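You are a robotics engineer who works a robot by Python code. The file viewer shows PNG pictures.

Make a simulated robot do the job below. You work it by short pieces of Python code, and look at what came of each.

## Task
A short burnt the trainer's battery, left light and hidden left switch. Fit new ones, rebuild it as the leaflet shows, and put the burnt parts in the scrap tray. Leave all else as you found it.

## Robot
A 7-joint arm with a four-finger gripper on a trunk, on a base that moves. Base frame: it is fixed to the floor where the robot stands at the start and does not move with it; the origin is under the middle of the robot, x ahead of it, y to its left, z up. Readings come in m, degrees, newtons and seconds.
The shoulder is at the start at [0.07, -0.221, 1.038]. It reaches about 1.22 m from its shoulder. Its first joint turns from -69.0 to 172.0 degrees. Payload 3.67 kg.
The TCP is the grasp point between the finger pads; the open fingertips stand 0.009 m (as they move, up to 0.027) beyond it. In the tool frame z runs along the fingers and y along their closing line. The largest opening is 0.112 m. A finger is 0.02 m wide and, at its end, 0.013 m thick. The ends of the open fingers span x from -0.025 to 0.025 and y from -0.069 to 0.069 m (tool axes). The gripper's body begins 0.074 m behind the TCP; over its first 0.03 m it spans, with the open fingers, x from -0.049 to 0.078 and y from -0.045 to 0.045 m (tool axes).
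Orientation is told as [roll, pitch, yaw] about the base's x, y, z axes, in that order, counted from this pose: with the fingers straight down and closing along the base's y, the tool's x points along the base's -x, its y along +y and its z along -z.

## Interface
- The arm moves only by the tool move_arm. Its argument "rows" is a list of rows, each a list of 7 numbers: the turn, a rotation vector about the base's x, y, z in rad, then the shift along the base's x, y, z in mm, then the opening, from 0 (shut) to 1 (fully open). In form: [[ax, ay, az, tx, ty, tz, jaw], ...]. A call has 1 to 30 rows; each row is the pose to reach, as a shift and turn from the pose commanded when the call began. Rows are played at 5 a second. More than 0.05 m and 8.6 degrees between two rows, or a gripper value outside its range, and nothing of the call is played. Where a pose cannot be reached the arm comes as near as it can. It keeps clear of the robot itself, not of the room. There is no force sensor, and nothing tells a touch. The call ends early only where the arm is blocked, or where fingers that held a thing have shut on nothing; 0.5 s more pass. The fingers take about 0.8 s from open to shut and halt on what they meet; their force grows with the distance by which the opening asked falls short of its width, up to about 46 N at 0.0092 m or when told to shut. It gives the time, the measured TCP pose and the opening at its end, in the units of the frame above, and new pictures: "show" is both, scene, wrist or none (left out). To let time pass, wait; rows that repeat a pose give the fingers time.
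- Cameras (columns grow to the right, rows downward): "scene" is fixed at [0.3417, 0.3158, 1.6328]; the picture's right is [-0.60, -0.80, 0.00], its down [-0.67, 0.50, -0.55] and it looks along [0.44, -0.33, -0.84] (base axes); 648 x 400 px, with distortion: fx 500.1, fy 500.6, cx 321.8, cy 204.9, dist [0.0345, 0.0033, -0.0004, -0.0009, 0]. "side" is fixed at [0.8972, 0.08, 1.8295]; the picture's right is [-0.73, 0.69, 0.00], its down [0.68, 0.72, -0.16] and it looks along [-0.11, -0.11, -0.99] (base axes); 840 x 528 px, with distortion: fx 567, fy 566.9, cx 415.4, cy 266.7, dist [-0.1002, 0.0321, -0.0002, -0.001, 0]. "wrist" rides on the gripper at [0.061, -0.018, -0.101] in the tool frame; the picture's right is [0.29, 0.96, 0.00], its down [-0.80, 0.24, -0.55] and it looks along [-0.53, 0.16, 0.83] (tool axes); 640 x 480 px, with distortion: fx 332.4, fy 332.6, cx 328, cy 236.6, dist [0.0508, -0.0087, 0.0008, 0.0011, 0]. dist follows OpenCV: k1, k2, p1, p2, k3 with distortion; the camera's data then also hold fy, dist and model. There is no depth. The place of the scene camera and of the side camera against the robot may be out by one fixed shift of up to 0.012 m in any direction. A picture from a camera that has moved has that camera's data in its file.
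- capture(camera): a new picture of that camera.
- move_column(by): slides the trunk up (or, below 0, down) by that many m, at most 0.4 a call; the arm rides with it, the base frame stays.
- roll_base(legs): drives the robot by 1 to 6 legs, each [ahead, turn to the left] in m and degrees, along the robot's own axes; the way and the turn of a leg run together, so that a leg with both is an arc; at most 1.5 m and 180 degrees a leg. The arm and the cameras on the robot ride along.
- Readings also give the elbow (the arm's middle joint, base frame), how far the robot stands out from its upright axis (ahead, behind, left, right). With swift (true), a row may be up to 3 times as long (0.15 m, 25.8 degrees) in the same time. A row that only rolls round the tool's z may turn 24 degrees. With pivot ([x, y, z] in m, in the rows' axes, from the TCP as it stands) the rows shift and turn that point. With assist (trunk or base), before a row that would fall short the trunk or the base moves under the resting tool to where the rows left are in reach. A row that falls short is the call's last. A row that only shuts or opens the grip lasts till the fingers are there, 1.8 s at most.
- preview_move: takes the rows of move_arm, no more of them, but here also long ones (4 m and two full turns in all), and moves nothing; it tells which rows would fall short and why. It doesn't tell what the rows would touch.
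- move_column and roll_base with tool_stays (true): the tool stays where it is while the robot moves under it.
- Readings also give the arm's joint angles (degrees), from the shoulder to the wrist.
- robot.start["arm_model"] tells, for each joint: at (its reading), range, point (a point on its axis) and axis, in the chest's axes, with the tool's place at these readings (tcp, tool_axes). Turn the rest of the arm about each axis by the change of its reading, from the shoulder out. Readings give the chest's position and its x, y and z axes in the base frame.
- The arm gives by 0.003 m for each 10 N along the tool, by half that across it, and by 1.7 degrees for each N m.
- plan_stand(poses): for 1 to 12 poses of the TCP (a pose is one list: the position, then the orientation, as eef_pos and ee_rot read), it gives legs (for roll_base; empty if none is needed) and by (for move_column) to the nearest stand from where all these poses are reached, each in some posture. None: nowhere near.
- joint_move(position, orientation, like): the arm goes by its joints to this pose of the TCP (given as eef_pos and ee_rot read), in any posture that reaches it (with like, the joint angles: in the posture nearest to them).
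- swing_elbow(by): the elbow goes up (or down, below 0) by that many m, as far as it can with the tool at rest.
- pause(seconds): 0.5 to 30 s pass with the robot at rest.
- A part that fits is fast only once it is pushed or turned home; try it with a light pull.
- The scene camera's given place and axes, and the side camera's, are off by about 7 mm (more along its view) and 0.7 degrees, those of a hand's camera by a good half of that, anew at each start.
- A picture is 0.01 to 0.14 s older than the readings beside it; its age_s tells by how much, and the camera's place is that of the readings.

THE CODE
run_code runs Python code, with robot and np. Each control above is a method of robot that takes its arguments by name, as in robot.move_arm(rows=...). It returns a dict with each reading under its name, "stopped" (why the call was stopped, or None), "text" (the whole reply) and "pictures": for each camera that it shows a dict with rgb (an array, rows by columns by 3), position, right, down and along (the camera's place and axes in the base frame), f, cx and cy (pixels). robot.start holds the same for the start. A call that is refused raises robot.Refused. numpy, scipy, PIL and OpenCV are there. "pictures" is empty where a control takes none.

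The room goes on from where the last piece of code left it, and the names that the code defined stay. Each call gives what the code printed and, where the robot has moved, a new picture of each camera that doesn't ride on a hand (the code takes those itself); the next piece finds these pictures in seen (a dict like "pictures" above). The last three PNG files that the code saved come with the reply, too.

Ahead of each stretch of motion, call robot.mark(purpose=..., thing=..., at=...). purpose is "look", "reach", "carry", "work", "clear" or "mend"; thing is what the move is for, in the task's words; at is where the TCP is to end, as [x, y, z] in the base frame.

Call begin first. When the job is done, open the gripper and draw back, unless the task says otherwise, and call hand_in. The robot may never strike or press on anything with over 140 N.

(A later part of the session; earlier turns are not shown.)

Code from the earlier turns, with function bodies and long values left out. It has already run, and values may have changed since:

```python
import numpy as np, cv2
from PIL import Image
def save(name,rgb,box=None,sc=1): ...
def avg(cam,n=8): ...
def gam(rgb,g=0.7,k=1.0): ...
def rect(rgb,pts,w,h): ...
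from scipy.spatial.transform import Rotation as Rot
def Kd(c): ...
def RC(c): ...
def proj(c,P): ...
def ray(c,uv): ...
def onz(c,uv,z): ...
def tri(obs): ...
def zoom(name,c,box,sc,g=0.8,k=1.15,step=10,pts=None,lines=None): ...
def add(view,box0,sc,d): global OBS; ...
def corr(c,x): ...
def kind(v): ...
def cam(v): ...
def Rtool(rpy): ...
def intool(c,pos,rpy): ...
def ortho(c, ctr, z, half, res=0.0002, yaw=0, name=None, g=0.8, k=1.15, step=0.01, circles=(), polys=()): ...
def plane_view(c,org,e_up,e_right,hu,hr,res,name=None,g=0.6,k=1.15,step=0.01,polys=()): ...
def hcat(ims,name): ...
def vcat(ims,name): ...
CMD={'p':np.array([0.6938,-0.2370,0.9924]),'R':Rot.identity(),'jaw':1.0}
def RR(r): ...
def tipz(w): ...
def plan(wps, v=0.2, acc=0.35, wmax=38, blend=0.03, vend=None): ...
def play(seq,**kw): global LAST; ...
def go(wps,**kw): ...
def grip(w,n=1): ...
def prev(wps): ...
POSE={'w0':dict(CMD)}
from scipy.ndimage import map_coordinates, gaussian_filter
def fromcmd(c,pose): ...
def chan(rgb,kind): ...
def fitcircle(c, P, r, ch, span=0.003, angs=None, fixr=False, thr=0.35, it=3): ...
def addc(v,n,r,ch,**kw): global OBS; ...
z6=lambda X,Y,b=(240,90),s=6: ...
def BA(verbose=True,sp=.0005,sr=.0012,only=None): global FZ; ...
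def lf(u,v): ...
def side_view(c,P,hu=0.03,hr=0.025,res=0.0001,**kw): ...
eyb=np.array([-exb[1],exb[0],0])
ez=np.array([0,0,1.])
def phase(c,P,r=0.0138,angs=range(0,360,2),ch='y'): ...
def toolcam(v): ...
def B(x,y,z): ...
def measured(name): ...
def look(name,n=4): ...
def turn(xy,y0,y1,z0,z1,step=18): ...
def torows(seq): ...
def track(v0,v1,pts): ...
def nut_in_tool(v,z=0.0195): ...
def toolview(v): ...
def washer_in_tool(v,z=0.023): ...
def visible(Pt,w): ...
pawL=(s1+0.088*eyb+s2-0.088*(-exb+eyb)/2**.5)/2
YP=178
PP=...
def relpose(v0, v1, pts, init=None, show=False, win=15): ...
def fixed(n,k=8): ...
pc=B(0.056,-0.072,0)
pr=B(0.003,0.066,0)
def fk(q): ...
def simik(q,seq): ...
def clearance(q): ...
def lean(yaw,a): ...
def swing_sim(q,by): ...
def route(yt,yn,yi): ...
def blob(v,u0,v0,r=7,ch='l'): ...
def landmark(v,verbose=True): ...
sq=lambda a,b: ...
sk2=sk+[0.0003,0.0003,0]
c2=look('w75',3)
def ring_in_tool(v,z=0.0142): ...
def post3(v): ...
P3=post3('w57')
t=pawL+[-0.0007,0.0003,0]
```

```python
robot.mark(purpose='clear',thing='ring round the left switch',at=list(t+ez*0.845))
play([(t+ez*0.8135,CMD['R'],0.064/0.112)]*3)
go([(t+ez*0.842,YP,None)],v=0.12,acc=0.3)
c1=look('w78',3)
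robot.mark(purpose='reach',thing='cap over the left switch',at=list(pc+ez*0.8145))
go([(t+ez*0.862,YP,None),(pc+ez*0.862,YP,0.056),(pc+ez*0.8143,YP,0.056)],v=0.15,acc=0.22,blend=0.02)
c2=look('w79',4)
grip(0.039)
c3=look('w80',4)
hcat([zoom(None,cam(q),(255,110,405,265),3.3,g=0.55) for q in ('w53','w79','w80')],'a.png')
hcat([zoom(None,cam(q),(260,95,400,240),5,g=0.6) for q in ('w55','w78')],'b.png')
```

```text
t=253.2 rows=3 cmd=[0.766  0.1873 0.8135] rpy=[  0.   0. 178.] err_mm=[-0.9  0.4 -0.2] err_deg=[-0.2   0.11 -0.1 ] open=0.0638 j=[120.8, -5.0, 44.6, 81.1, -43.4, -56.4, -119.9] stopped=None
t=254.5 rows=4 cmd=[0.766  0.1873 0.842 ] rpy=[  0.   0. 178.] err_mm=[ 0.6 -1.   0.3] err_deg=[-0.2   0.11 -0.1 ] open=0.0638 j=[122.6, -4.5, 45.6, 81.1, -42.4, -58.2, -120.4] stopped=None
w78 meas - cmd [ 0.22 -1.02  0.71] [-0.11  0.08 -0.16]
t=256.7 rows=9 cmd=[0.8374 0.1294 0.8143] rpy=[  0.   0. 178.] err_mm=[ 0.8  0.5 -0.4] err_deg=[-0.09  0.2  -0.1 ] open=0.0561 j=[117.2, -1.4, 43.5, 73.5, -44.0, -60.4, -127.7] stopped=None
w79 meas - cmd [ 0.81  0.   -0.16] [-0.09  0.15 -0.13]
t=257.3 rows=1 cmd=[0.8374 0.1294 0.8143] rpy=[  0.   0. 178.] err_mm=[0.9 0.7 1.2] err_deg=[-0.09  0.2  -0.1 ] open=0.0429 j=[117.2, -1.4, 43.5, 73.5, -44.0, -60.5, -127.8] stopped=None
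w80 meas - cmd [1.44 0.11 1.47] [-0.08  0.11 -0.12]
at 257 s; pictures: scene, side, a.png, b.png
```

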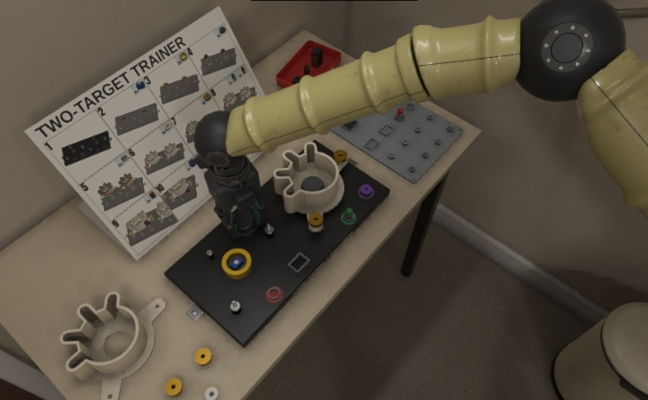

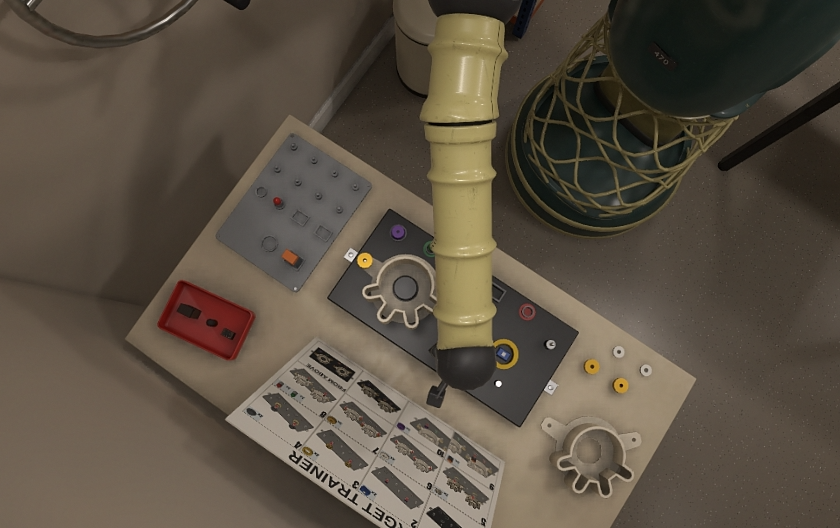

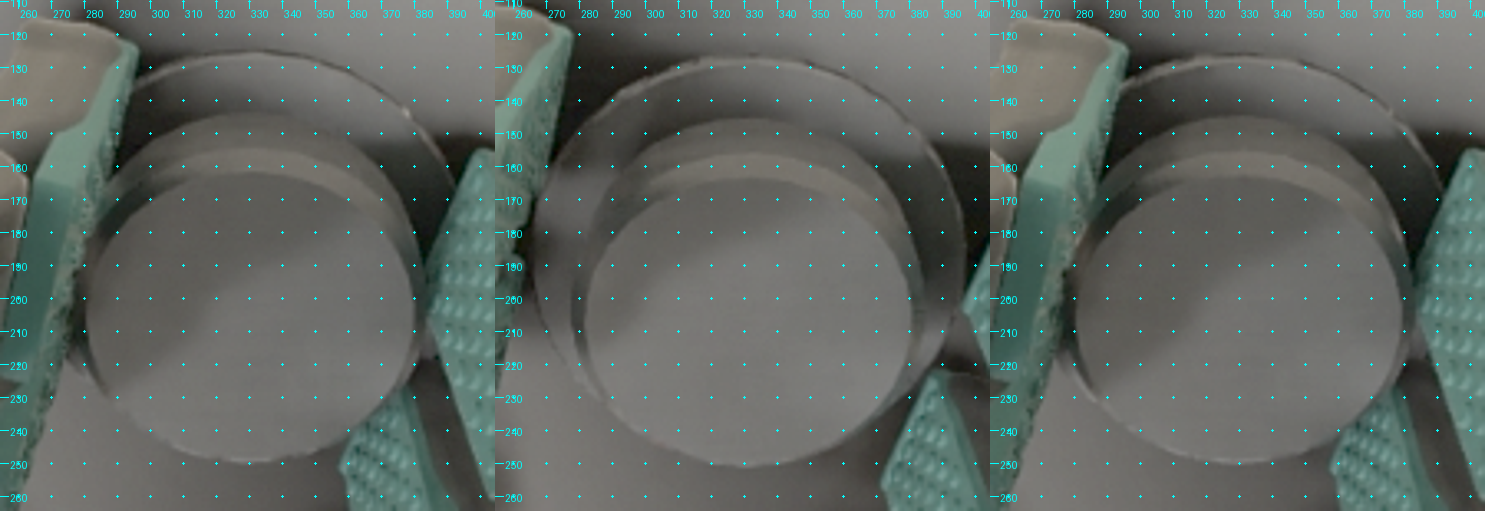

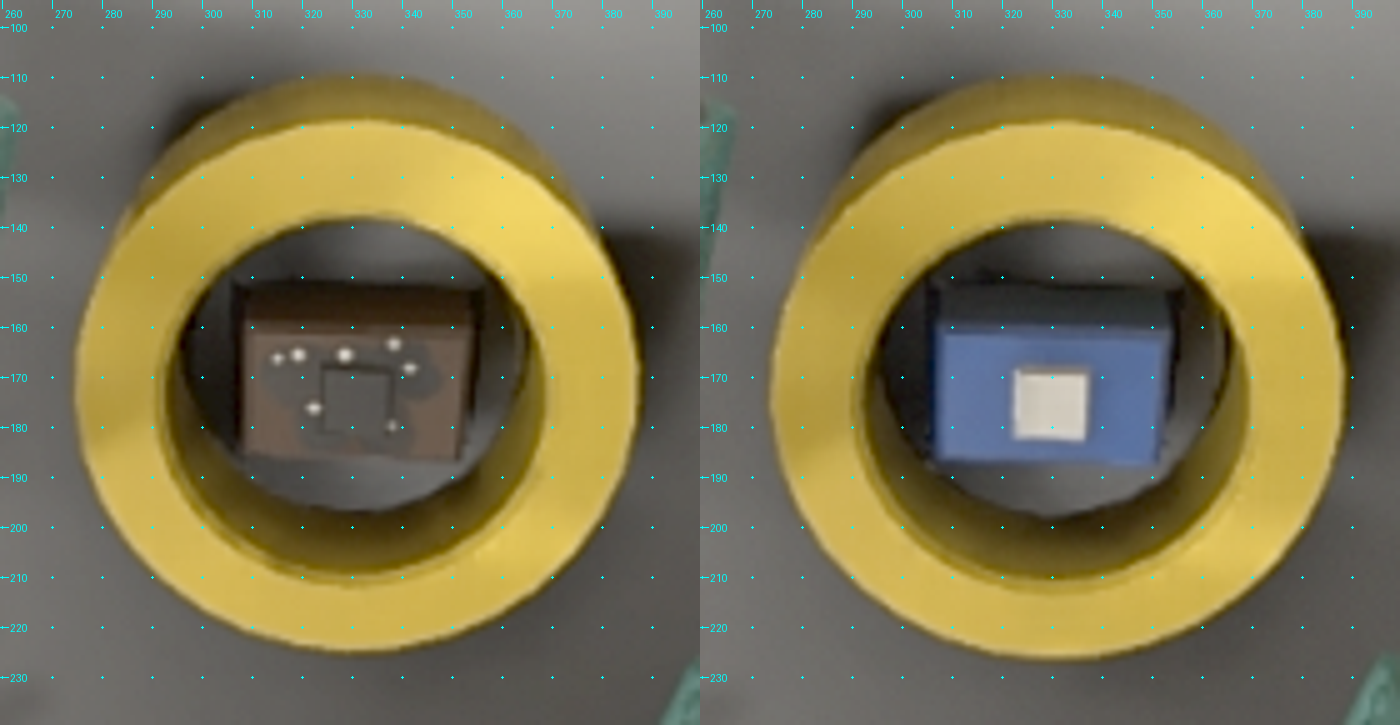

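```python
import inspect
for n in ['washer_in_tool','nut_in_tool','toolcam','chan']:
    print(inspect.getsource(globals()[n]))
for k in POSE:
    if k[0]=='w' and int(k[1:])>=42:
        print(k,{a:(np.round(b,4) if not isinstance(b,Rot) else b.as_euler('xyz',degrees=True).round(2)) for a,b in POSE[k].items() if a in('m',)} if False else POSE[k]['m'])
hcat([zoom(None,cam(v),(0,0,640,480),1,step=50) for v in('w51','w53','w80')],'a.png')
zoom('b.png',fixed('side'),(150,50,750,500),2,step=50)
```

```text
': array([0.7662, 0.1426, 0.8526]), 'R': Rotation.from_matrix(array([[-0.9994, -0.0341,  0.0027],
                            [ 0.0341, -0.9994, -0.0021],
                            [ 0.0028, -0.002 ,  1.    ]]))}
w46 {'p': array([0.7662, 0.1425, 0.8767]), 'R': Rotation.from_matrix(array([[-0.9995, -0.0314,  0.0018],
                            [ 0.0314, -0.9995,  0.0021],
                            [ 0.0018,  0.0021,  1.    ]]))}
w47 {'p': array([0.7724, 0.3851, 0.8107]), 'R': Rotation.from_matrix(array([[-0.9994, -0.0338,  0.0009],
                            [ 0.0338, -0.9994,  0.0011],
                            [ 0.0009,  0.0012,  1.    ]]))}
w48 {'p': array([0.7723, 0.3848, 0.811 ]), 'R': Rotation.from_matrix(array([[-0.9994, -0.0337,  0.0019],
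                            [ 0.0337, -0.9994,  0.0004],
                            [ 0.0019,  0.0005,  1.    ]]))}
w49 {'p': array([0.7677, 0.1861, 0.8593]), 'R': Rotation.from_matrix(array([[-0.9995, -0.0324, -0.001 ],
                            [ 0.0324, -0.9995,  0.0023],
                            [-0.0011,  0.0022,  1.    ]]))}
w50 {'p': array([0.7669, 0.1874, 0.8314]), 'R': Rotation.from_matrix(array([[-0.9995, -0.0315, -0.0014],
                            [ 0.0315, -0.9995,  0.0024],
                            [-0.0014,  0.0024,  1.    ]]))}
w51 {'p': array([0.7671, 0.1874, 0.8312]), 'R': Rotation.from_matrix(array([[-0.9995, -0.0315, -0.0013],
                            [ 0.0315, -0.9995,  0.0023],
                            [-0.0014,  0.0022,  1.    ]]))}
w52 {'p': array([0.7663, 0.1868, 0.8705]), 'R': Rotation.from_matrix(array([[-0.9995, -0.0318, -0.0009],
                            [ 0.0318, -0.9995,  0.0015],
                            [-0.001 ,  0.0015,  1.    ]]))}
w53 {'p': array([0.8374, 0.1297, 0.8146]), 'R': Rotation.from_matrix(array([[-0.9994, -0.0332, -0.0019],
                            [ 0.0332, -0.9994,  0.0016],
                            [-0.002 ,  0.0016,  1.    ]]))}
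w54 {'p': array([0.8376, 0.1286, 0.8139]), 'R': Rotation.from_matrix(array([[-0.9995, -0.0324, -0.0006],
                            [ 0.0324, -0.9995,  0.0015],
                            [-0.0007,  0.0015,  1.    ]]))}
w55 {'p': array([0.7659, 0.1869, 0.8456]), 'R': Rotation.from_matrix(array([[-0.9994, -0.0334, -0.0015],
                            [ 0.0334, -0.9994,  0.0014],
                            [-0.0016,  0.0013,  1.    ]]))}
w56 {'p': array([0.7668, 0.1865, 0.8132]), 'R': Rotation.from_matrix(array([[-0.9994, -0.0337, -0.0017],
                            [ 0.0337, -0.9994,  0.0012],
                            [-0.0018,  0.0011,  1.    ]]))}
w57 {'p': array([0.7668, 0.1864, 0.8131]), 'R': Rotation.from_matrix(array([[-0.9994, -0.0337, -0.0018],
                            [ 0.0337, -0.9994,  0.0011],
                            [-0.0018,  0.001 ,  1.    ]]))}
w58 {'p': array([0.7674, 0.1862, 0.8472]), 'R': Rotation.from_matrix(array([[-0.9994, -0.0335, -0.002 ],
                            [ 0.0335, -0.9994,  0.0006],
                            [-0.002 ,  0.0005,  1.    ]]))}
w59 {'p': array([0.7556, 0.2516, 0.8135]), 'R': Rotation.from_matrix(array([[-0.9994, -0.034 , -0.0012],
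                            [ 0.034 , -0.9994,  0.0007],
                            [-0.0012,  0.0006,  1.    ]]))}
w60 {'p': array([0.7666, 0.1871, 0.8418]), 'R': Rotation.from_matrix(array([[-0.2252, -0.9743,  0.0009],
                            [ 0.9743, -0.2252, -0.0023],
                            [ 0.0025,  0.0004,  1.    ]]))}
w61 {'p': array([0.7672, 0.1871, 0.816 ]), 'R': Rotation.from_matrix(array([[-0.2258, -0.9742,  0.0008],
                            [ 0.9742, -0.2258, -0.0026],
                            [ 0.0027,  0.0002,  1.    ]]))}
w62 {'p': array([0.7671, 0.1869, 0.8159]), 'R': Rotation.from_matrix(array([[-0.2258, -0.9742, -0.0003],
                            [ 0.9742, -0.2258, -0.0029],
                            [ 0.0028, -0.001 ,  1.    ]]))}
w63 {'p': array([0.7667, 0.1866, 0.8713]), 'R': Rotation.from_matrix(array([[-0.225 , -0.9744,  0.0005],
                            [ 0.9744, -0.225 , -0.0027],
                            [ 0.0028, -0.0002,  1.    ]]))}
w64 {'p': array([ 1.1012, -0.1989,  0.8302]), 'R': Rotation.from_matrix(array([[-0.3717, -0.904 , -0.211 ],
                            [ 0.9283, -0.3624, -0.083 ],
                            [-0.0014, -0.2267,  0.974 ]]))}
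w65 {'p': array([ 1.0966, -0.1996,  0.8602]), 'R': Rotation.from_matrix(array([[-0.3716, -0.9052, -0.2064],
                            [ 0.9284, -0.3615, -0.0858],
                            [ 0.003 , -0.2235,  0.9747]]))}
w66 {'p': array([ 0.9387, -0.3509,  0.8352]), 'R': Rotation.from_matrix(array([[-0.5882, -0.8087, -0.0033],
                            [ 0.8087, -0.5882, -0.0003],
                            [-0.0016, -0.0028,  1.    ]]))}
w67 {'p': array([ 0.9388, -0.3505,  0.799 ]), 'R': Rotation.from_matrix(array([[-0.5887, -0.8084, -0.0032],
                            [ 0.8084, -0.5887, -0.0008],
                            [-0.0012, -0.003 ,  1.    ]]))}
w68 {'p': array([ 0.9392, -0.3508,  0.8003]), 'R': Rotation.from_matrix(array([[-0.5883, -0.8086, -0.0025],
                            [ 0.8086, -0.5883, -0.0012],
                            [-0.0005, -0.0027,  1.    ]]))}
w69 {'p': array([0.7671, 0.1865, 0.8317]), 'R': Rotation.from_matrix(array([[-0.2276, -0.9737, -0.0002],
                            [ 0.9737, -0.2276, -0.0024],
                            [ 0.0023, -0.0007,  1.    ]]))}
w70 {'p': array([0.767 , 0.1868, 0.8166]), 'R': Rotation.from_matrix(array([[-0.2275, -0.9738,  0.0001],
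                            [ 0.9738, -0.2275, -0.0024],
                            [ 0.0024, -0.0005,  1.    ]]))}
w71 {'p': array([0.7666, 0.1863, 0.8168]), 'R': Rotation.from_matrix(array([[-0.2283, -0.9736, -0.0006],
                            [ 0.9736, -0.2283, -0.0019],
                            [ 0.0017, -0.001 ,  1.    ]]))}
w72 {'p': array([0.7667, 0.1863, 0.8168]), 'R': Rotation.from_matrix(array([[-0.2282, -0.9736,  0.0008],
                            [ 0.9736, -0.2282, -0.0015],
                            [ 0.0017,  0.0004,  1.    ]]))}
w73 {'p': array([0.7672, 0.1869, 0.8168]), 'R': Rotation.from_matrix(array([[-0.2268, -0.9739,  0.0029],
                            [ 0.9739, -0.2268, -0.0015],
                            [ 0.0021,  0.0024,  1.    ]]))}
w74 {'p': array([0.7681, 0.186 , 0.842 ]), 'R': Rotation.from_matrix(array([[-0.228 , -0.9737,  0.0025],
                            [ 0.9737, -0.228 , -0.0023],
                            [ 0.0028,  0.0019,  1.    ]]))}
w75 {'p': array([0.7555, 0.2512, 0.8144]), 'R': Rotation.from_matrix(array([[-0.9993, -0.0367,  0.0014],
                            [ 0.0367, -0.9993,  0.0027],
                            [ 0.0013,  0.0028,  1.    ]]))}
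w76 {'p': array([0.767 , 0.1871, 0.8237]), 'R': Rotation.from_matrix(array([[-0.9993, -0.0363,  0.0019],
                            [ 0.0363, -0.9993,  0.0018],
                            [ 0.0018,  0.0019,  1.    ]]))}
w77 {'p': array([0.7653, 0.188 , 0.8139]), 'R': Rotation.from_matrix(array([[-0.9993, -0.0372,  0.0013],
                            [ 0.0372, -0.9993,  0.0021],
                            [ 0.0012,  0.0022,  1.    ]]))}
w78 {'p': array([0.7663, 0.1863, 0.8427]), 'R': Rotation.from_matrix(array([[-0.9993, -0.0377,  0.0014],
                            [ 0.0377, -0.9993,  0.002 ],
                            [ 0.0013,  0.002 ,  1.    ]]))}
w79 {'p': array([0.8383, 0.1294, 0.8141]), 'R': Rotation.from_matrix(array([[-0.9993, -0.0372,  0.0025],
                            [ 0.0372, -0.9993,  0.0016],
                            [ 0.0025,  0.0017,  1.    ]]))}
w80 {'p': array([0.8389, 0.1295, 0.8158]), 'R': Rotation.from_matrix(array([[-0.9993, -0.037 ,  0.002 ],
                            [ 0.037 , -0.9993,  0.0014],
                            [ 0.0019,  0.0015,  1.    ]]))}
at 257 s; pictures: a.png, b.png
```

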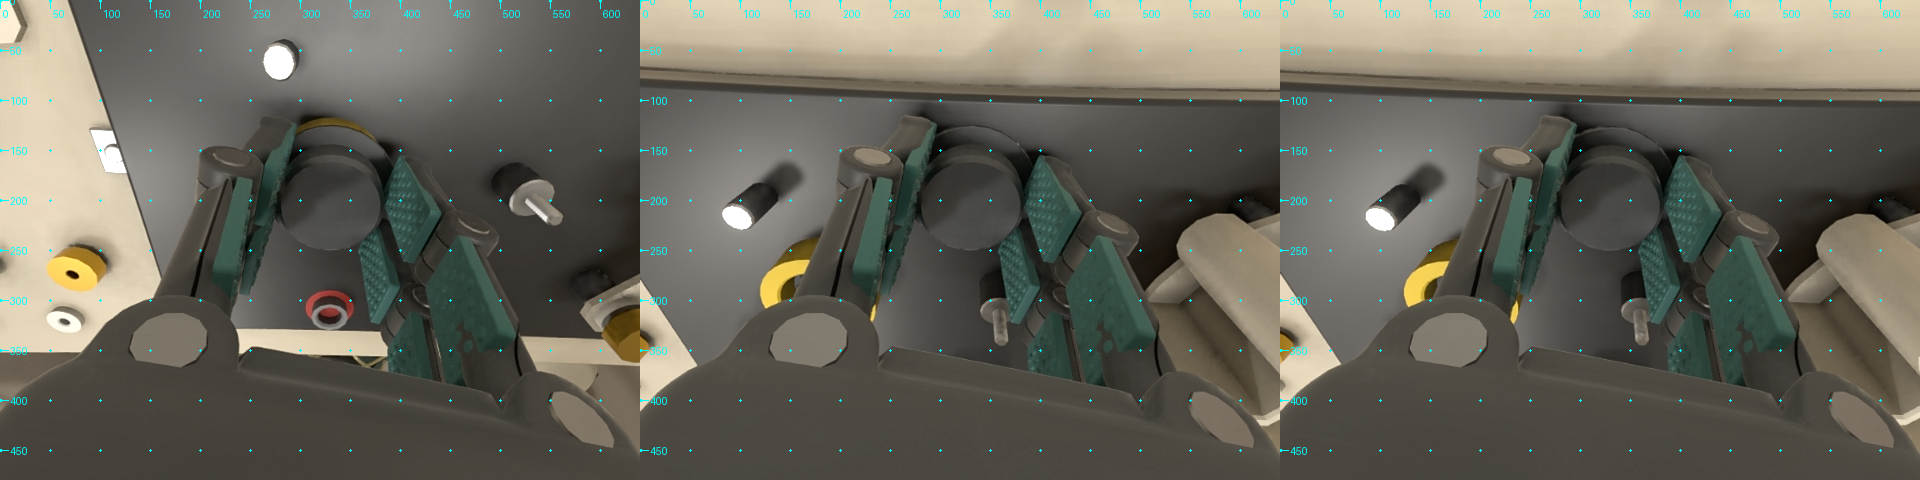

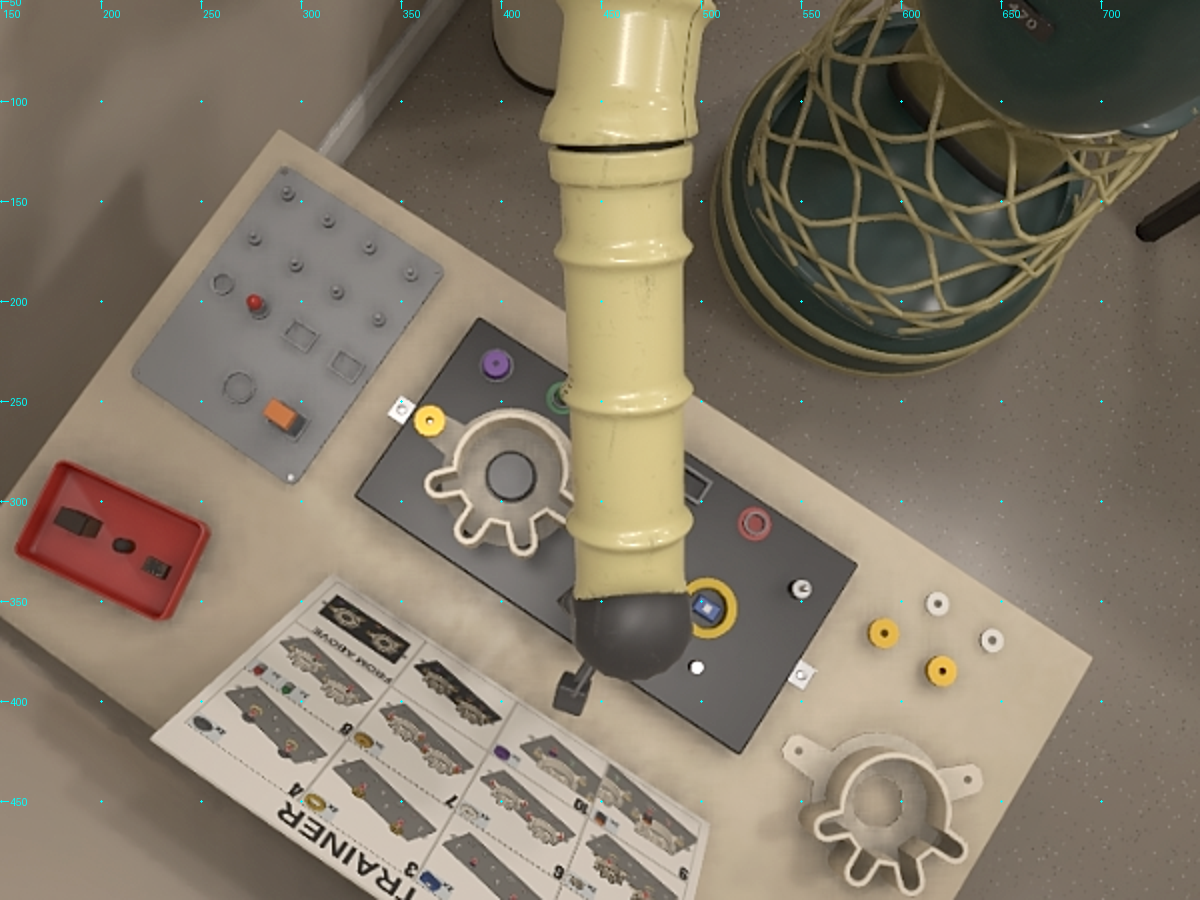

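```python
for v in('w49','w50','w51','w52','w76','w77'):
    print(v, np.round((post3(v)-P3)[:2]*1000,2), np.round(landmark(v,False)[:2]*1000,2), np.round(POSE[v]['m']['p'],4), np.round(POSE[v]['p'],4))
robot.mark(purpose='carry',thing='grey cap of the left switch',at=[0.7667,0.187,0.831])
go([(pc+ez*0.862,YP,None),(pawL+ez*0.862,None,None),(pawL+np.array([-0.0005,0.0002,0.845]),None,None)],v=0.15,blend=0.02)
c=look('w81'); v='w81'
print(v, np.round((post3(v)-P3)[:2]*1000,2), np.round(landmark(v,False)[:2]*1000,2), np.round(POSE[v]['m']['p'],4))
hcat([zoom(None,cam(v),(200,20,480,350),3,step=20) for v in('w51','w81')],'a.png')
```

```text
w49 [-0.1   0.54] [-0.09  0.36] [0.7677 0.1861 0.8593] [0.7667 0.187  0.858 ]
w50 [-0.24  1.06] [-0.36  0.65] [0.7669 0.1874 0.8314] [0.7667 0.187  0.831 ]
w51 [-0.26  1.05] [-0.46  0.59] [0.7671 0.1874 0.8312] [0.7667 0.187  0.831 ]
w52 [-1.05  0.94] [-0.77  0.73] [0.7663 0.1868 0.8705] [0.7667 0.187  0.871 ]
w76 [-0.53  1.15] [-0.28  0.83] [0.767  0.1871 0.8237] [0.7667 0.187  0.8235]
w77 [-1.33  1.94] [-1.    1.75] [0.7653 0.188  0.8139] [0.766  0.1873 0.8125]
t=259.2 rows=8 cmd=[0.7662 0.1872 0.845 ] rpy=[  0.   0. 178.] err_mm=[ 0.8 -0.3  0.9] err_deg=[-0.09  0.2  -0.1 ] open=0.0429 j=[122.6, -4.3, 46.0, 80.9, -42.6, -58.7, -120.3] stopped=None
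w81 meas - cmd [ 0.65 -0.44  0.35] [-0.07  0.17 -0.15]
w81 [0.32 0.15] [0.83 0.08] [0.7669 0.1868 0.8454]
at 259 s; pictures: scene, side, a.png
```

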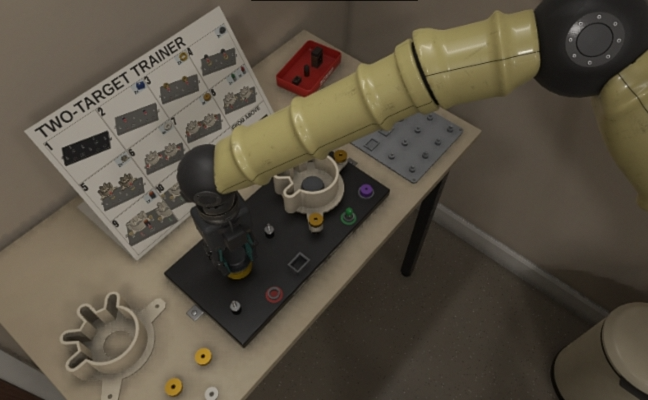

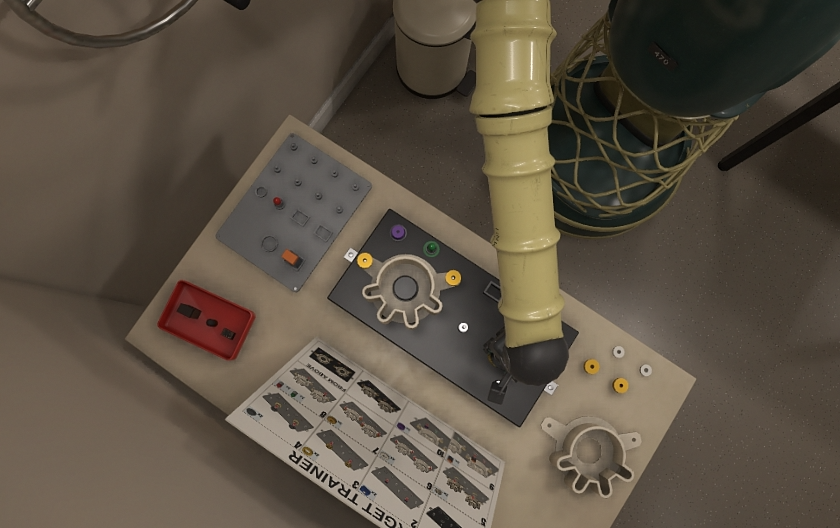

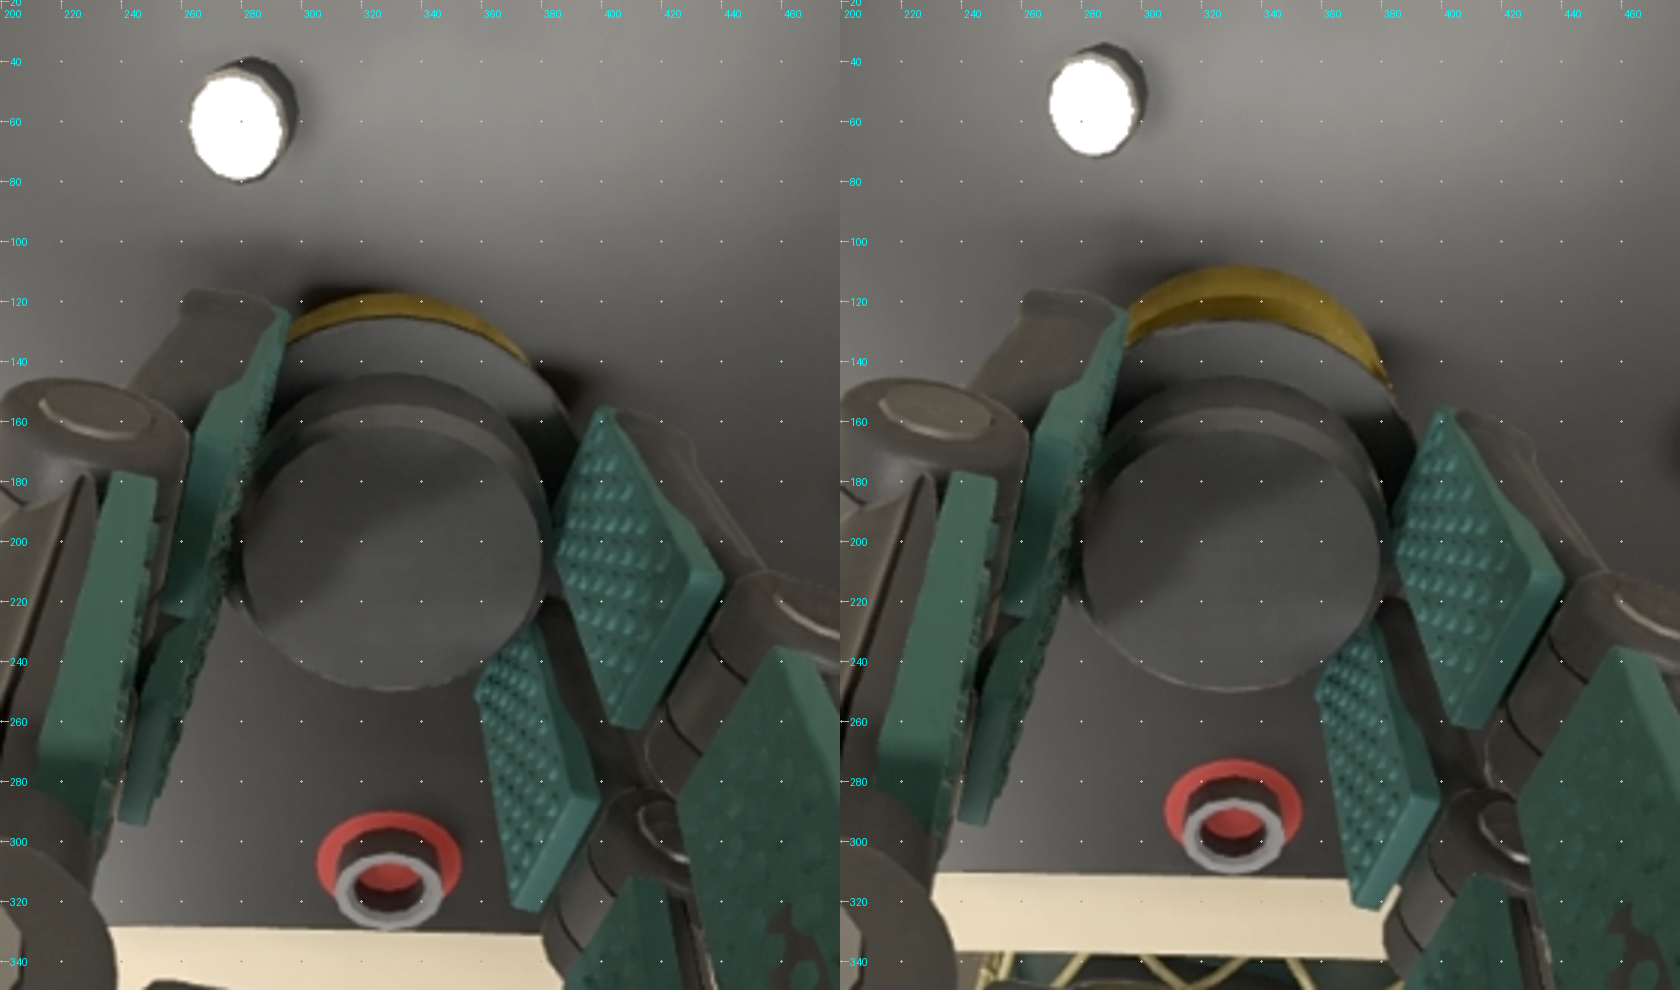

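```python
for v in('w50','w51','w52','w81'):
    c=cam(v); zt=POSE[v]['m']['p'][2]
    P,r,k,e=fitcircle(c,pawL+ez*0.7992,0.027,'y',angs=range(-20,50,3),span=0.002,fixr=True)
    Q,r2,k2,e2=fitcircle(toolview(v),(0,0,-0.009),0.0185,'l',angs=range(0,360,5),span=0.002)
    print(v,np.round((P-POSE[v]['m']['p'])[:2]*1000,2),k,round(e*1000,2),'cap',np.round(Q[:2]*1000,2),round(r2*1000,2),k2)
CP=[(330,125,0.802),(310,127,0.802),(355,131,0.802),(330,155,0.819),(300,165,0.819),(360,166,0.819),(330,250,0.822),(300,240,0.822),(283,210,0.822)]
relpose('w51','w52',CP);relpose('w51','w53',CP);relpose('w51','w81',CP,show=True);
hcat([ortho(cam(v),pawL,0.7992,0.035,0.0001,circles=[(0,0,0.027),(0,0,0.021)],g=0.6) for v in('w51','w81')],'a.png')
```

```text
w50 [-1.89  0.23] 19 0.37 cap [-2.76 -1.17] 19.08 52
w51 [-1.85 -1.93] 21 0.41 cap [-2.45 -1.02] 19.13 46
w52 [-0.18  0.78] 24 0.05 cap [-2.33 -1.06] 19.2 47
w81 [4.1  0.91] 19 0.09 cap [-2.1  -1.08] 19.09 47
w51 -> w52 shift mm [-0.24 -0.26  0.25] turn deg [ 3.18 -1.47  1.07] n 7 cost 28.1
w51 -> w53 shift mm [ 0.45  0.14 -1.93] turn deg [-0.21 -2.46  0.06] n 8 cost 32.0
[0.68 0.65 0.8  0.96 0.95 0.93 0.85 0.86 0.97] [-6.1 -0.9 -3.6  1.   5.2  0.1 -0.5 -0.1 -0.  -0.2  2.   1.1 -2.6  0.5  2.  -0.2  0.6 -0.3]
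w51 -> w81 shift mm [ 0.39 -0.6   0.55] turn deg [4.06 2.08 1.25] n 9 cost 77.9
at 259 s; pictures: a.png
```

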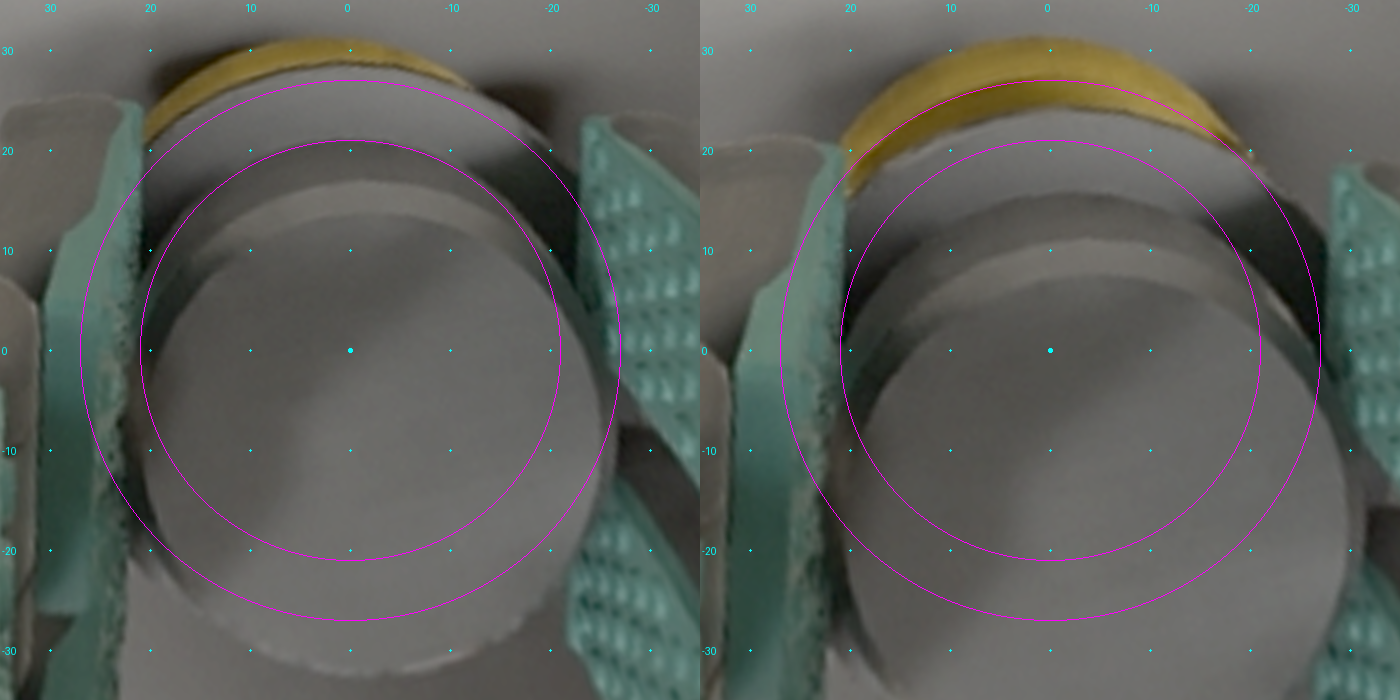

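```python
go([((0.7668,0.1872,0.839),None,None),((0.7668,0.1872,0.8308),None,None)],v=0.03,blend=0.003)
c=look('w82'); v='w82'
print(v, np.round((post3(v)-P3)[:2]*1000,2), np.round(landmark(v,False)[:2]*1000,2), np.round(POSE[v]['m']['p'],4))
relpose('w51','w82',[(280,45,0.8025),(280,78,0.8025),(264,60,0.8025),(294,62,0.8025),(330,291,0.782),(307,305,0.782),(352,305,0.782),(330,328,0.795),(556,219,0.82),(510,195,0.803),(72,273,0.774),(64,321,0.764),(92,131,0.762)],show=True)
hcat([zoom(None,cam(v),(200,20,480,350),3,step=20) for v in('w51','w82')],'a.png')
```

```text
t=260.3 rows=3 cmd=[0.7668 0.1872 0.8308] rpy=[  0.   0. 178.] err_mm=[ 0.7 -0.7 -0.5] err_deg=[-0.09  0.2  -0.1 ] open=0.0429 j=[121.7, -4.5, 45.4, 81.0, -43.0, -57.7, -120.2] stopped=None
w82 meas - cmd [ 0.3   0.11 -0.3 ] [-0.07  0.16 -0.09]
w82 [0.05 1.2 ] [1.06 1.23] [0.7671 0.1873 0.8305]
[1.   0.99 0.98 0.99 0.9  0.96 0.96 0.96 0.95 0.98 0.99 0.97 0.96] [-0.2 -0.   0.1 -0.   0.1  0.1 -0.  -0.1  0.1 -0.   0.3 -0.6  0.1  0.5 -0.2  0.  -0.  -0.1 -0.1  0.3  0.1  0.  -0.   0.1 -0.1 -0.1]
w51 -> w82 shift mm [-0.15 -0.28 -0.53] turn deg [0.01 0.3  0.3 ] n 13 cost 4.2
at 260 s; pictures: scene, side, a.png
```

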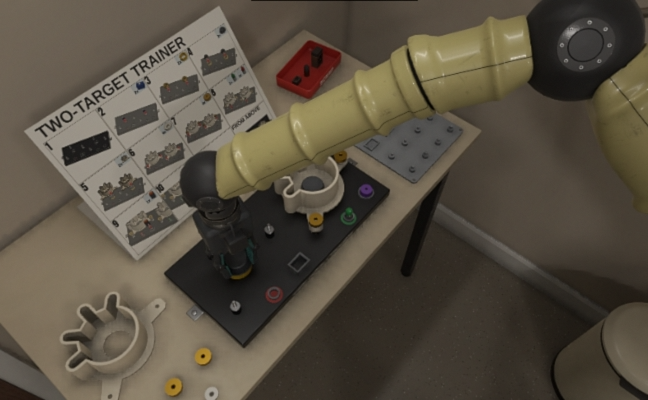

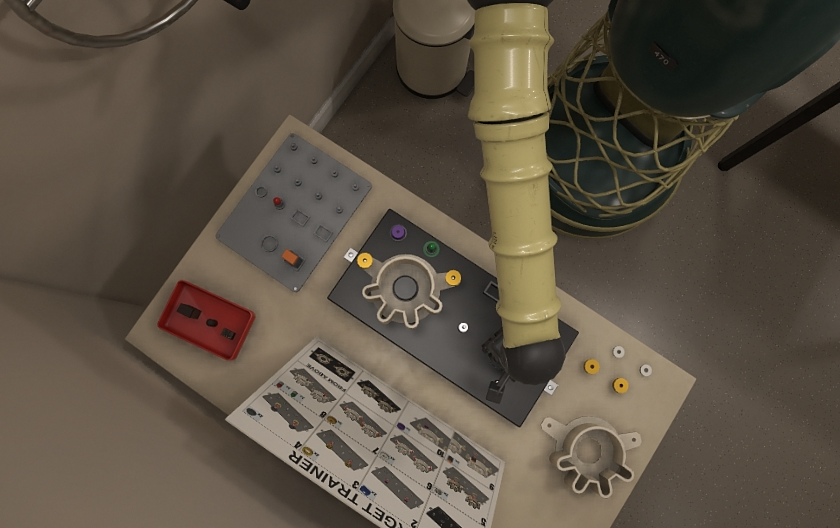

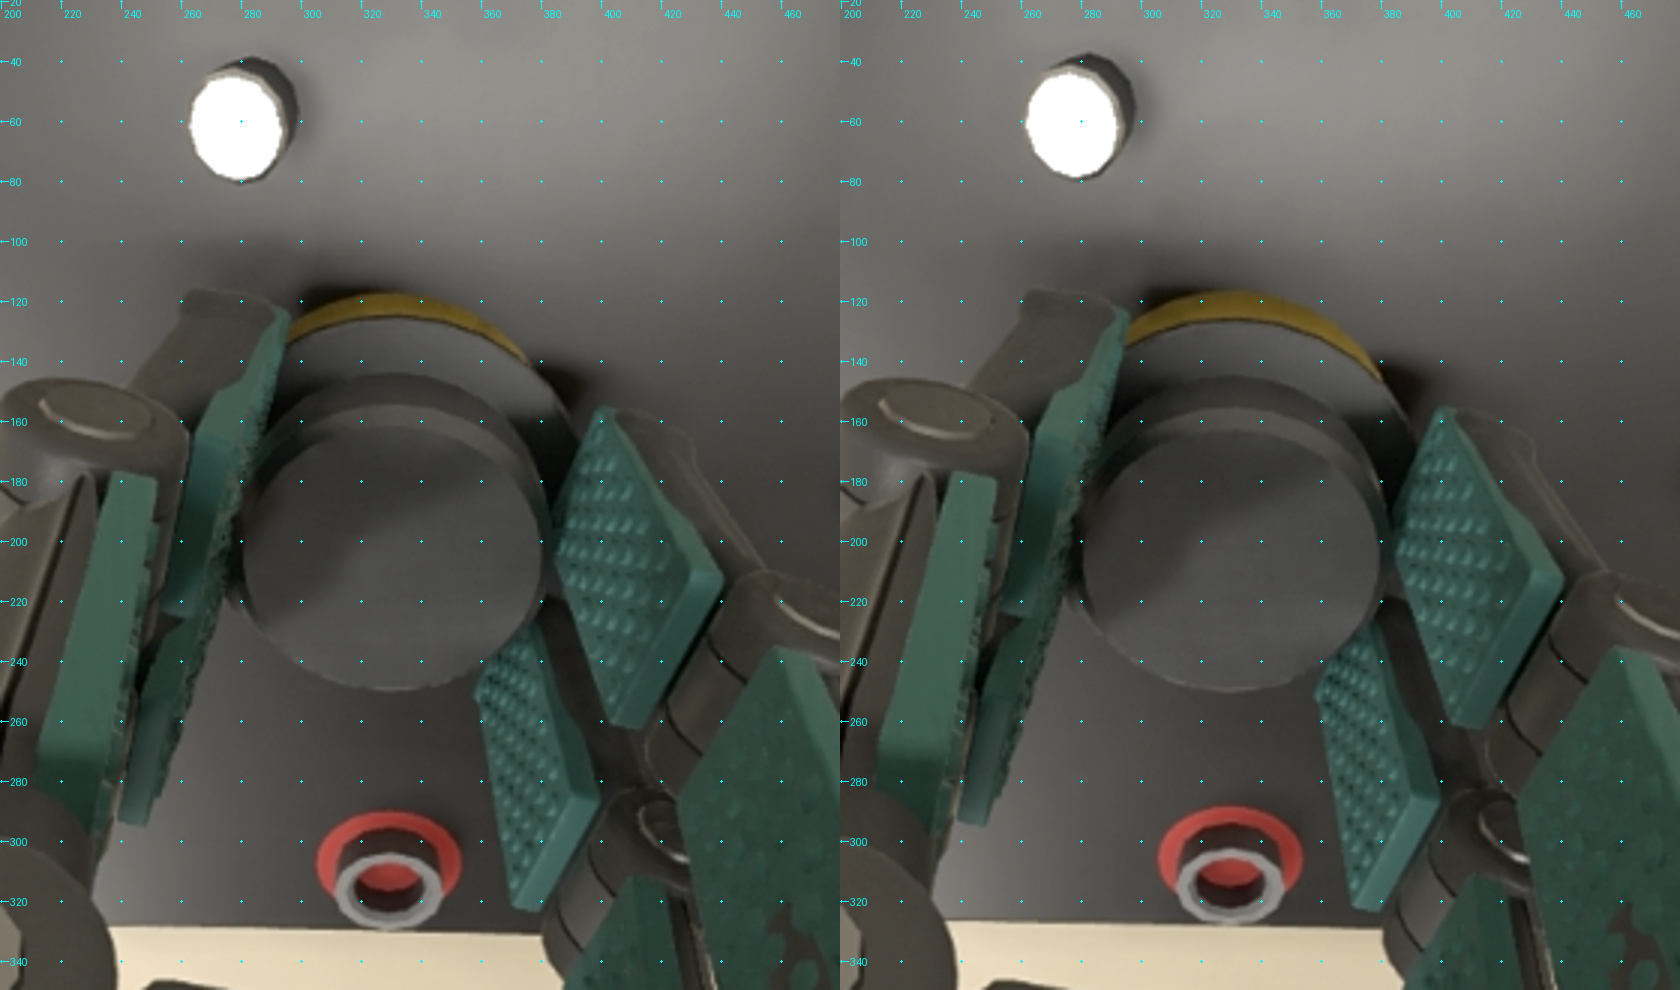

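```python
robot.mark(purpose='clear',thing='grey cap of the left switch',at=[0.7668,0.1872,0.87])
play([(np.array([0.7670,0.1872,0.8304]),CMD['R'],0.052/0.112)])
c=look('w83')
for v in('w50','w83'):
    Q,r2,k2,e2=fitcircle(cam(v),pawL+ez*0.822,0.019,'l',angs=range(0,360,5),span=0.003)
    print(v,np.round((Q-post3(v))[:2]*1000,2),round(r2*1000,2),k2)
hcat([zoom(None,cam(v),(200,20,480,350),3,step=20) for v in('w50','w83')],'a.png')
for v in('w44','w45','w46','w47','w48'): print(v,np.round(POSE[v]['p'],4),np.round(POSE[v]['m']['p'],4),POSE[v]['jaw']*.112,POSE[v]['read']['opening'])
print(PP)
```

```text
t=260.8 rows=1 cmd=[0.767  0.1872 0.8304] rpy=[  0.   0. 178.] err_mm=[ 0.8 -0.9 -0.5] err_deg=[-0.09  0.2  -0.1 ] open=0.0522 j=[121.7, -4.5, 45.4, 80.9, -43.0, -57.8, -120.2] stopped=None
w83 meas - cmd [ 0.43 -0.09 -0.35] [-0.07  0.17 -0.09]
w50 [-41.55 -29.88] 19.16 54
w83 [-41.71 -30.07] 18.96 55
w44 [0.7651 0.1427 0.853 ] [0.7653 0.1427 0.8536] 0.028 0.0276
w45 [0.7651 0.1427 0.853 ] [0.7662 0.1426 0.8526] 0.003 0.0129
w46 [0.7651 0.1427 0.877 ] [0.7662 0.1425 0.8767] 0.003 0.0129
w47 [0.771  0.3851 0.8092] [0.7724 0.3851 0.8107] 0.003 0.0129
w48 [0.771  0.3851 0.81  ] [0.7723 0.3848 0.811 ] 0.028 0.0285
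[(83, 71, 0.856), (143, 46, 0.856), (207, 49, 0.856), (271, 81, 0.856), (322, 124, 0.856), (55, 169, 0.856), (56, 113, 0.856), (67, 215, 0.856), (269, 62, 0.856), (140, 82, 0.8065), (134, 125, 0.8065), (139, 160, 0.8065), (453, 126, 0.8065), (463, 142, 0.8065), (457, 172, 0.8065), (440, 183, 0.8065)]
at 261 s; pictures: scene, side, a.png
```

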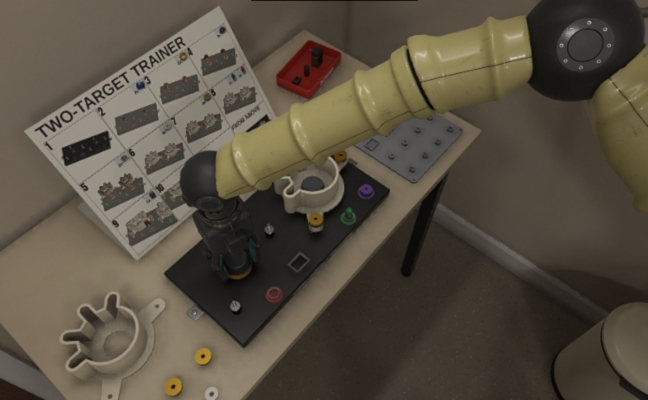

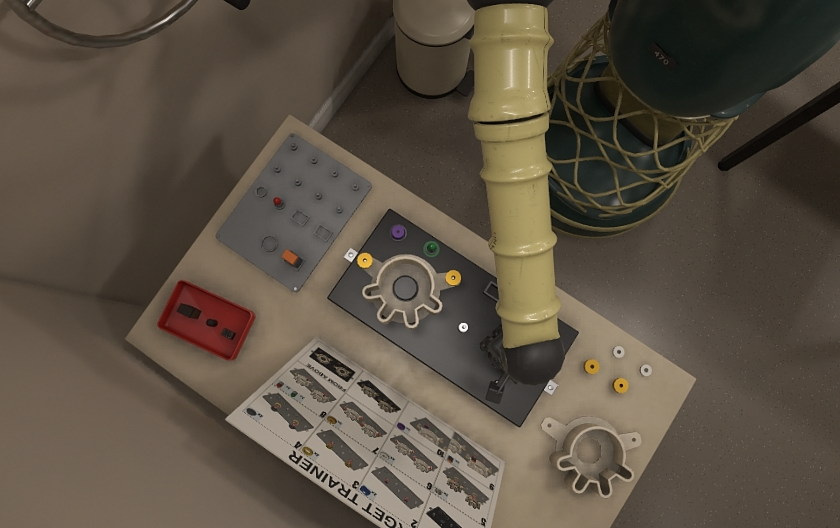

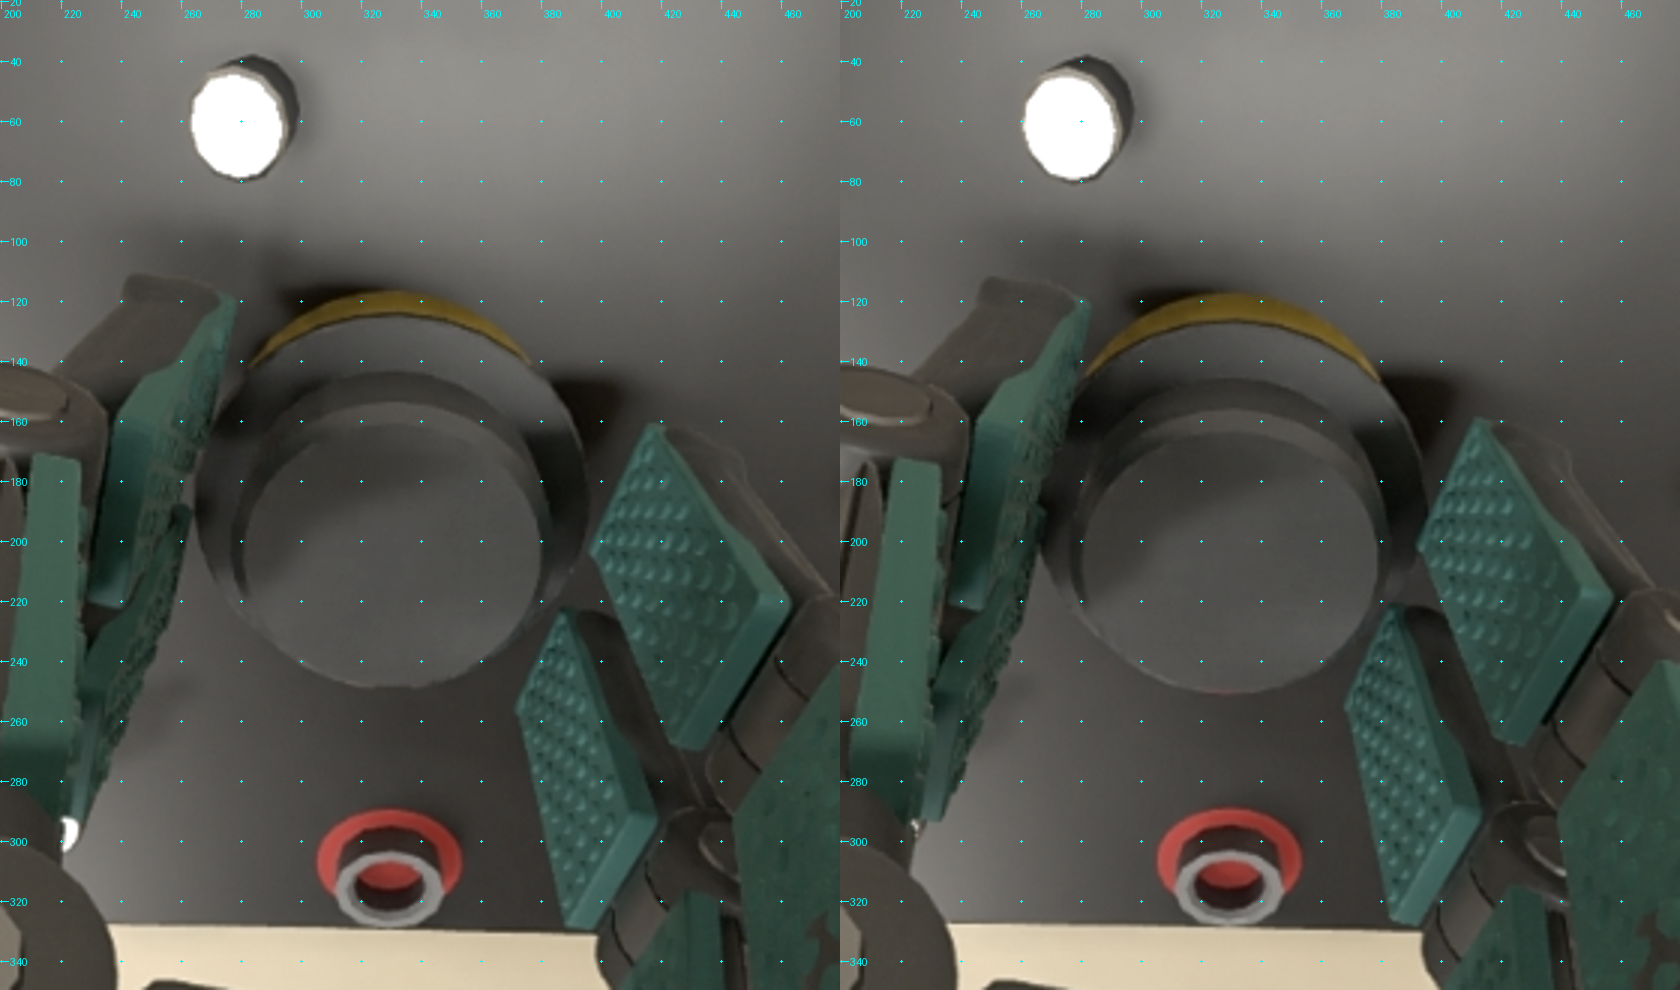

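```python
BP=[(280,45,0.8025),(280,78,0.8025),(264,60,0.8025),(294,62,0.8025),(330,291,0.782),(307,305,0.782),(352,305,0.782),(330,328,0.795),(556,219,0.82),(72,273,0.774),(64,321,0.764),(92,131,0.762)]
relpose('w50','w83',BP)
def polar(v,ctr,z,r0,r1):
    c=toolview(v); a=np.radians(np.arange(0,360,0.5)); r=np.arange(r0,r1,0.00005)
    P=np.stack([ctr[0]+r[:,None]*np.cos(a),ctr[1]+r[:,None]*np.sin(a),np.full((len(r),len(a)),z)],-1)
    uv=proj(c,P.reshape(-1,3)).reshape(len(r),len(a),2).astype(np.float32)
    return cv2.remap(c['rgb'].astype(np.float32).mean(2),uv[...,0],uv[...,1],cv2.INTER_CUBIC),a,r
A0,a,r=polar('w50',(-0.0025,-0.001),-0.009,0.014,0.026);A1,_,_=polar('w83',(-0.0025,-0.001),-0.009,0.014,0.026)
def g(A): 
    G=np.gradient(gaussian_filter(A,(3,4)),axis=0); return G
Image.fromarray(np.clip(128+np.r_[g(A0),g(A1)]*200,0,255).astype(np.uint8)).resize((1440,960)).save('a.png')
hcat([zoom(None,cam(v),(255,105,410,265),6,g=0.7,k=1.9,step=10) for v in('w50','w83')],'b.png')
```

```text
w50 -> w83 shift mm [ 0.37 -0.5   0.2 ] turn deg [0.03 0.36 0.29] n 12 cost 4.2
at 261 s; pictures: a.png, b.png
```

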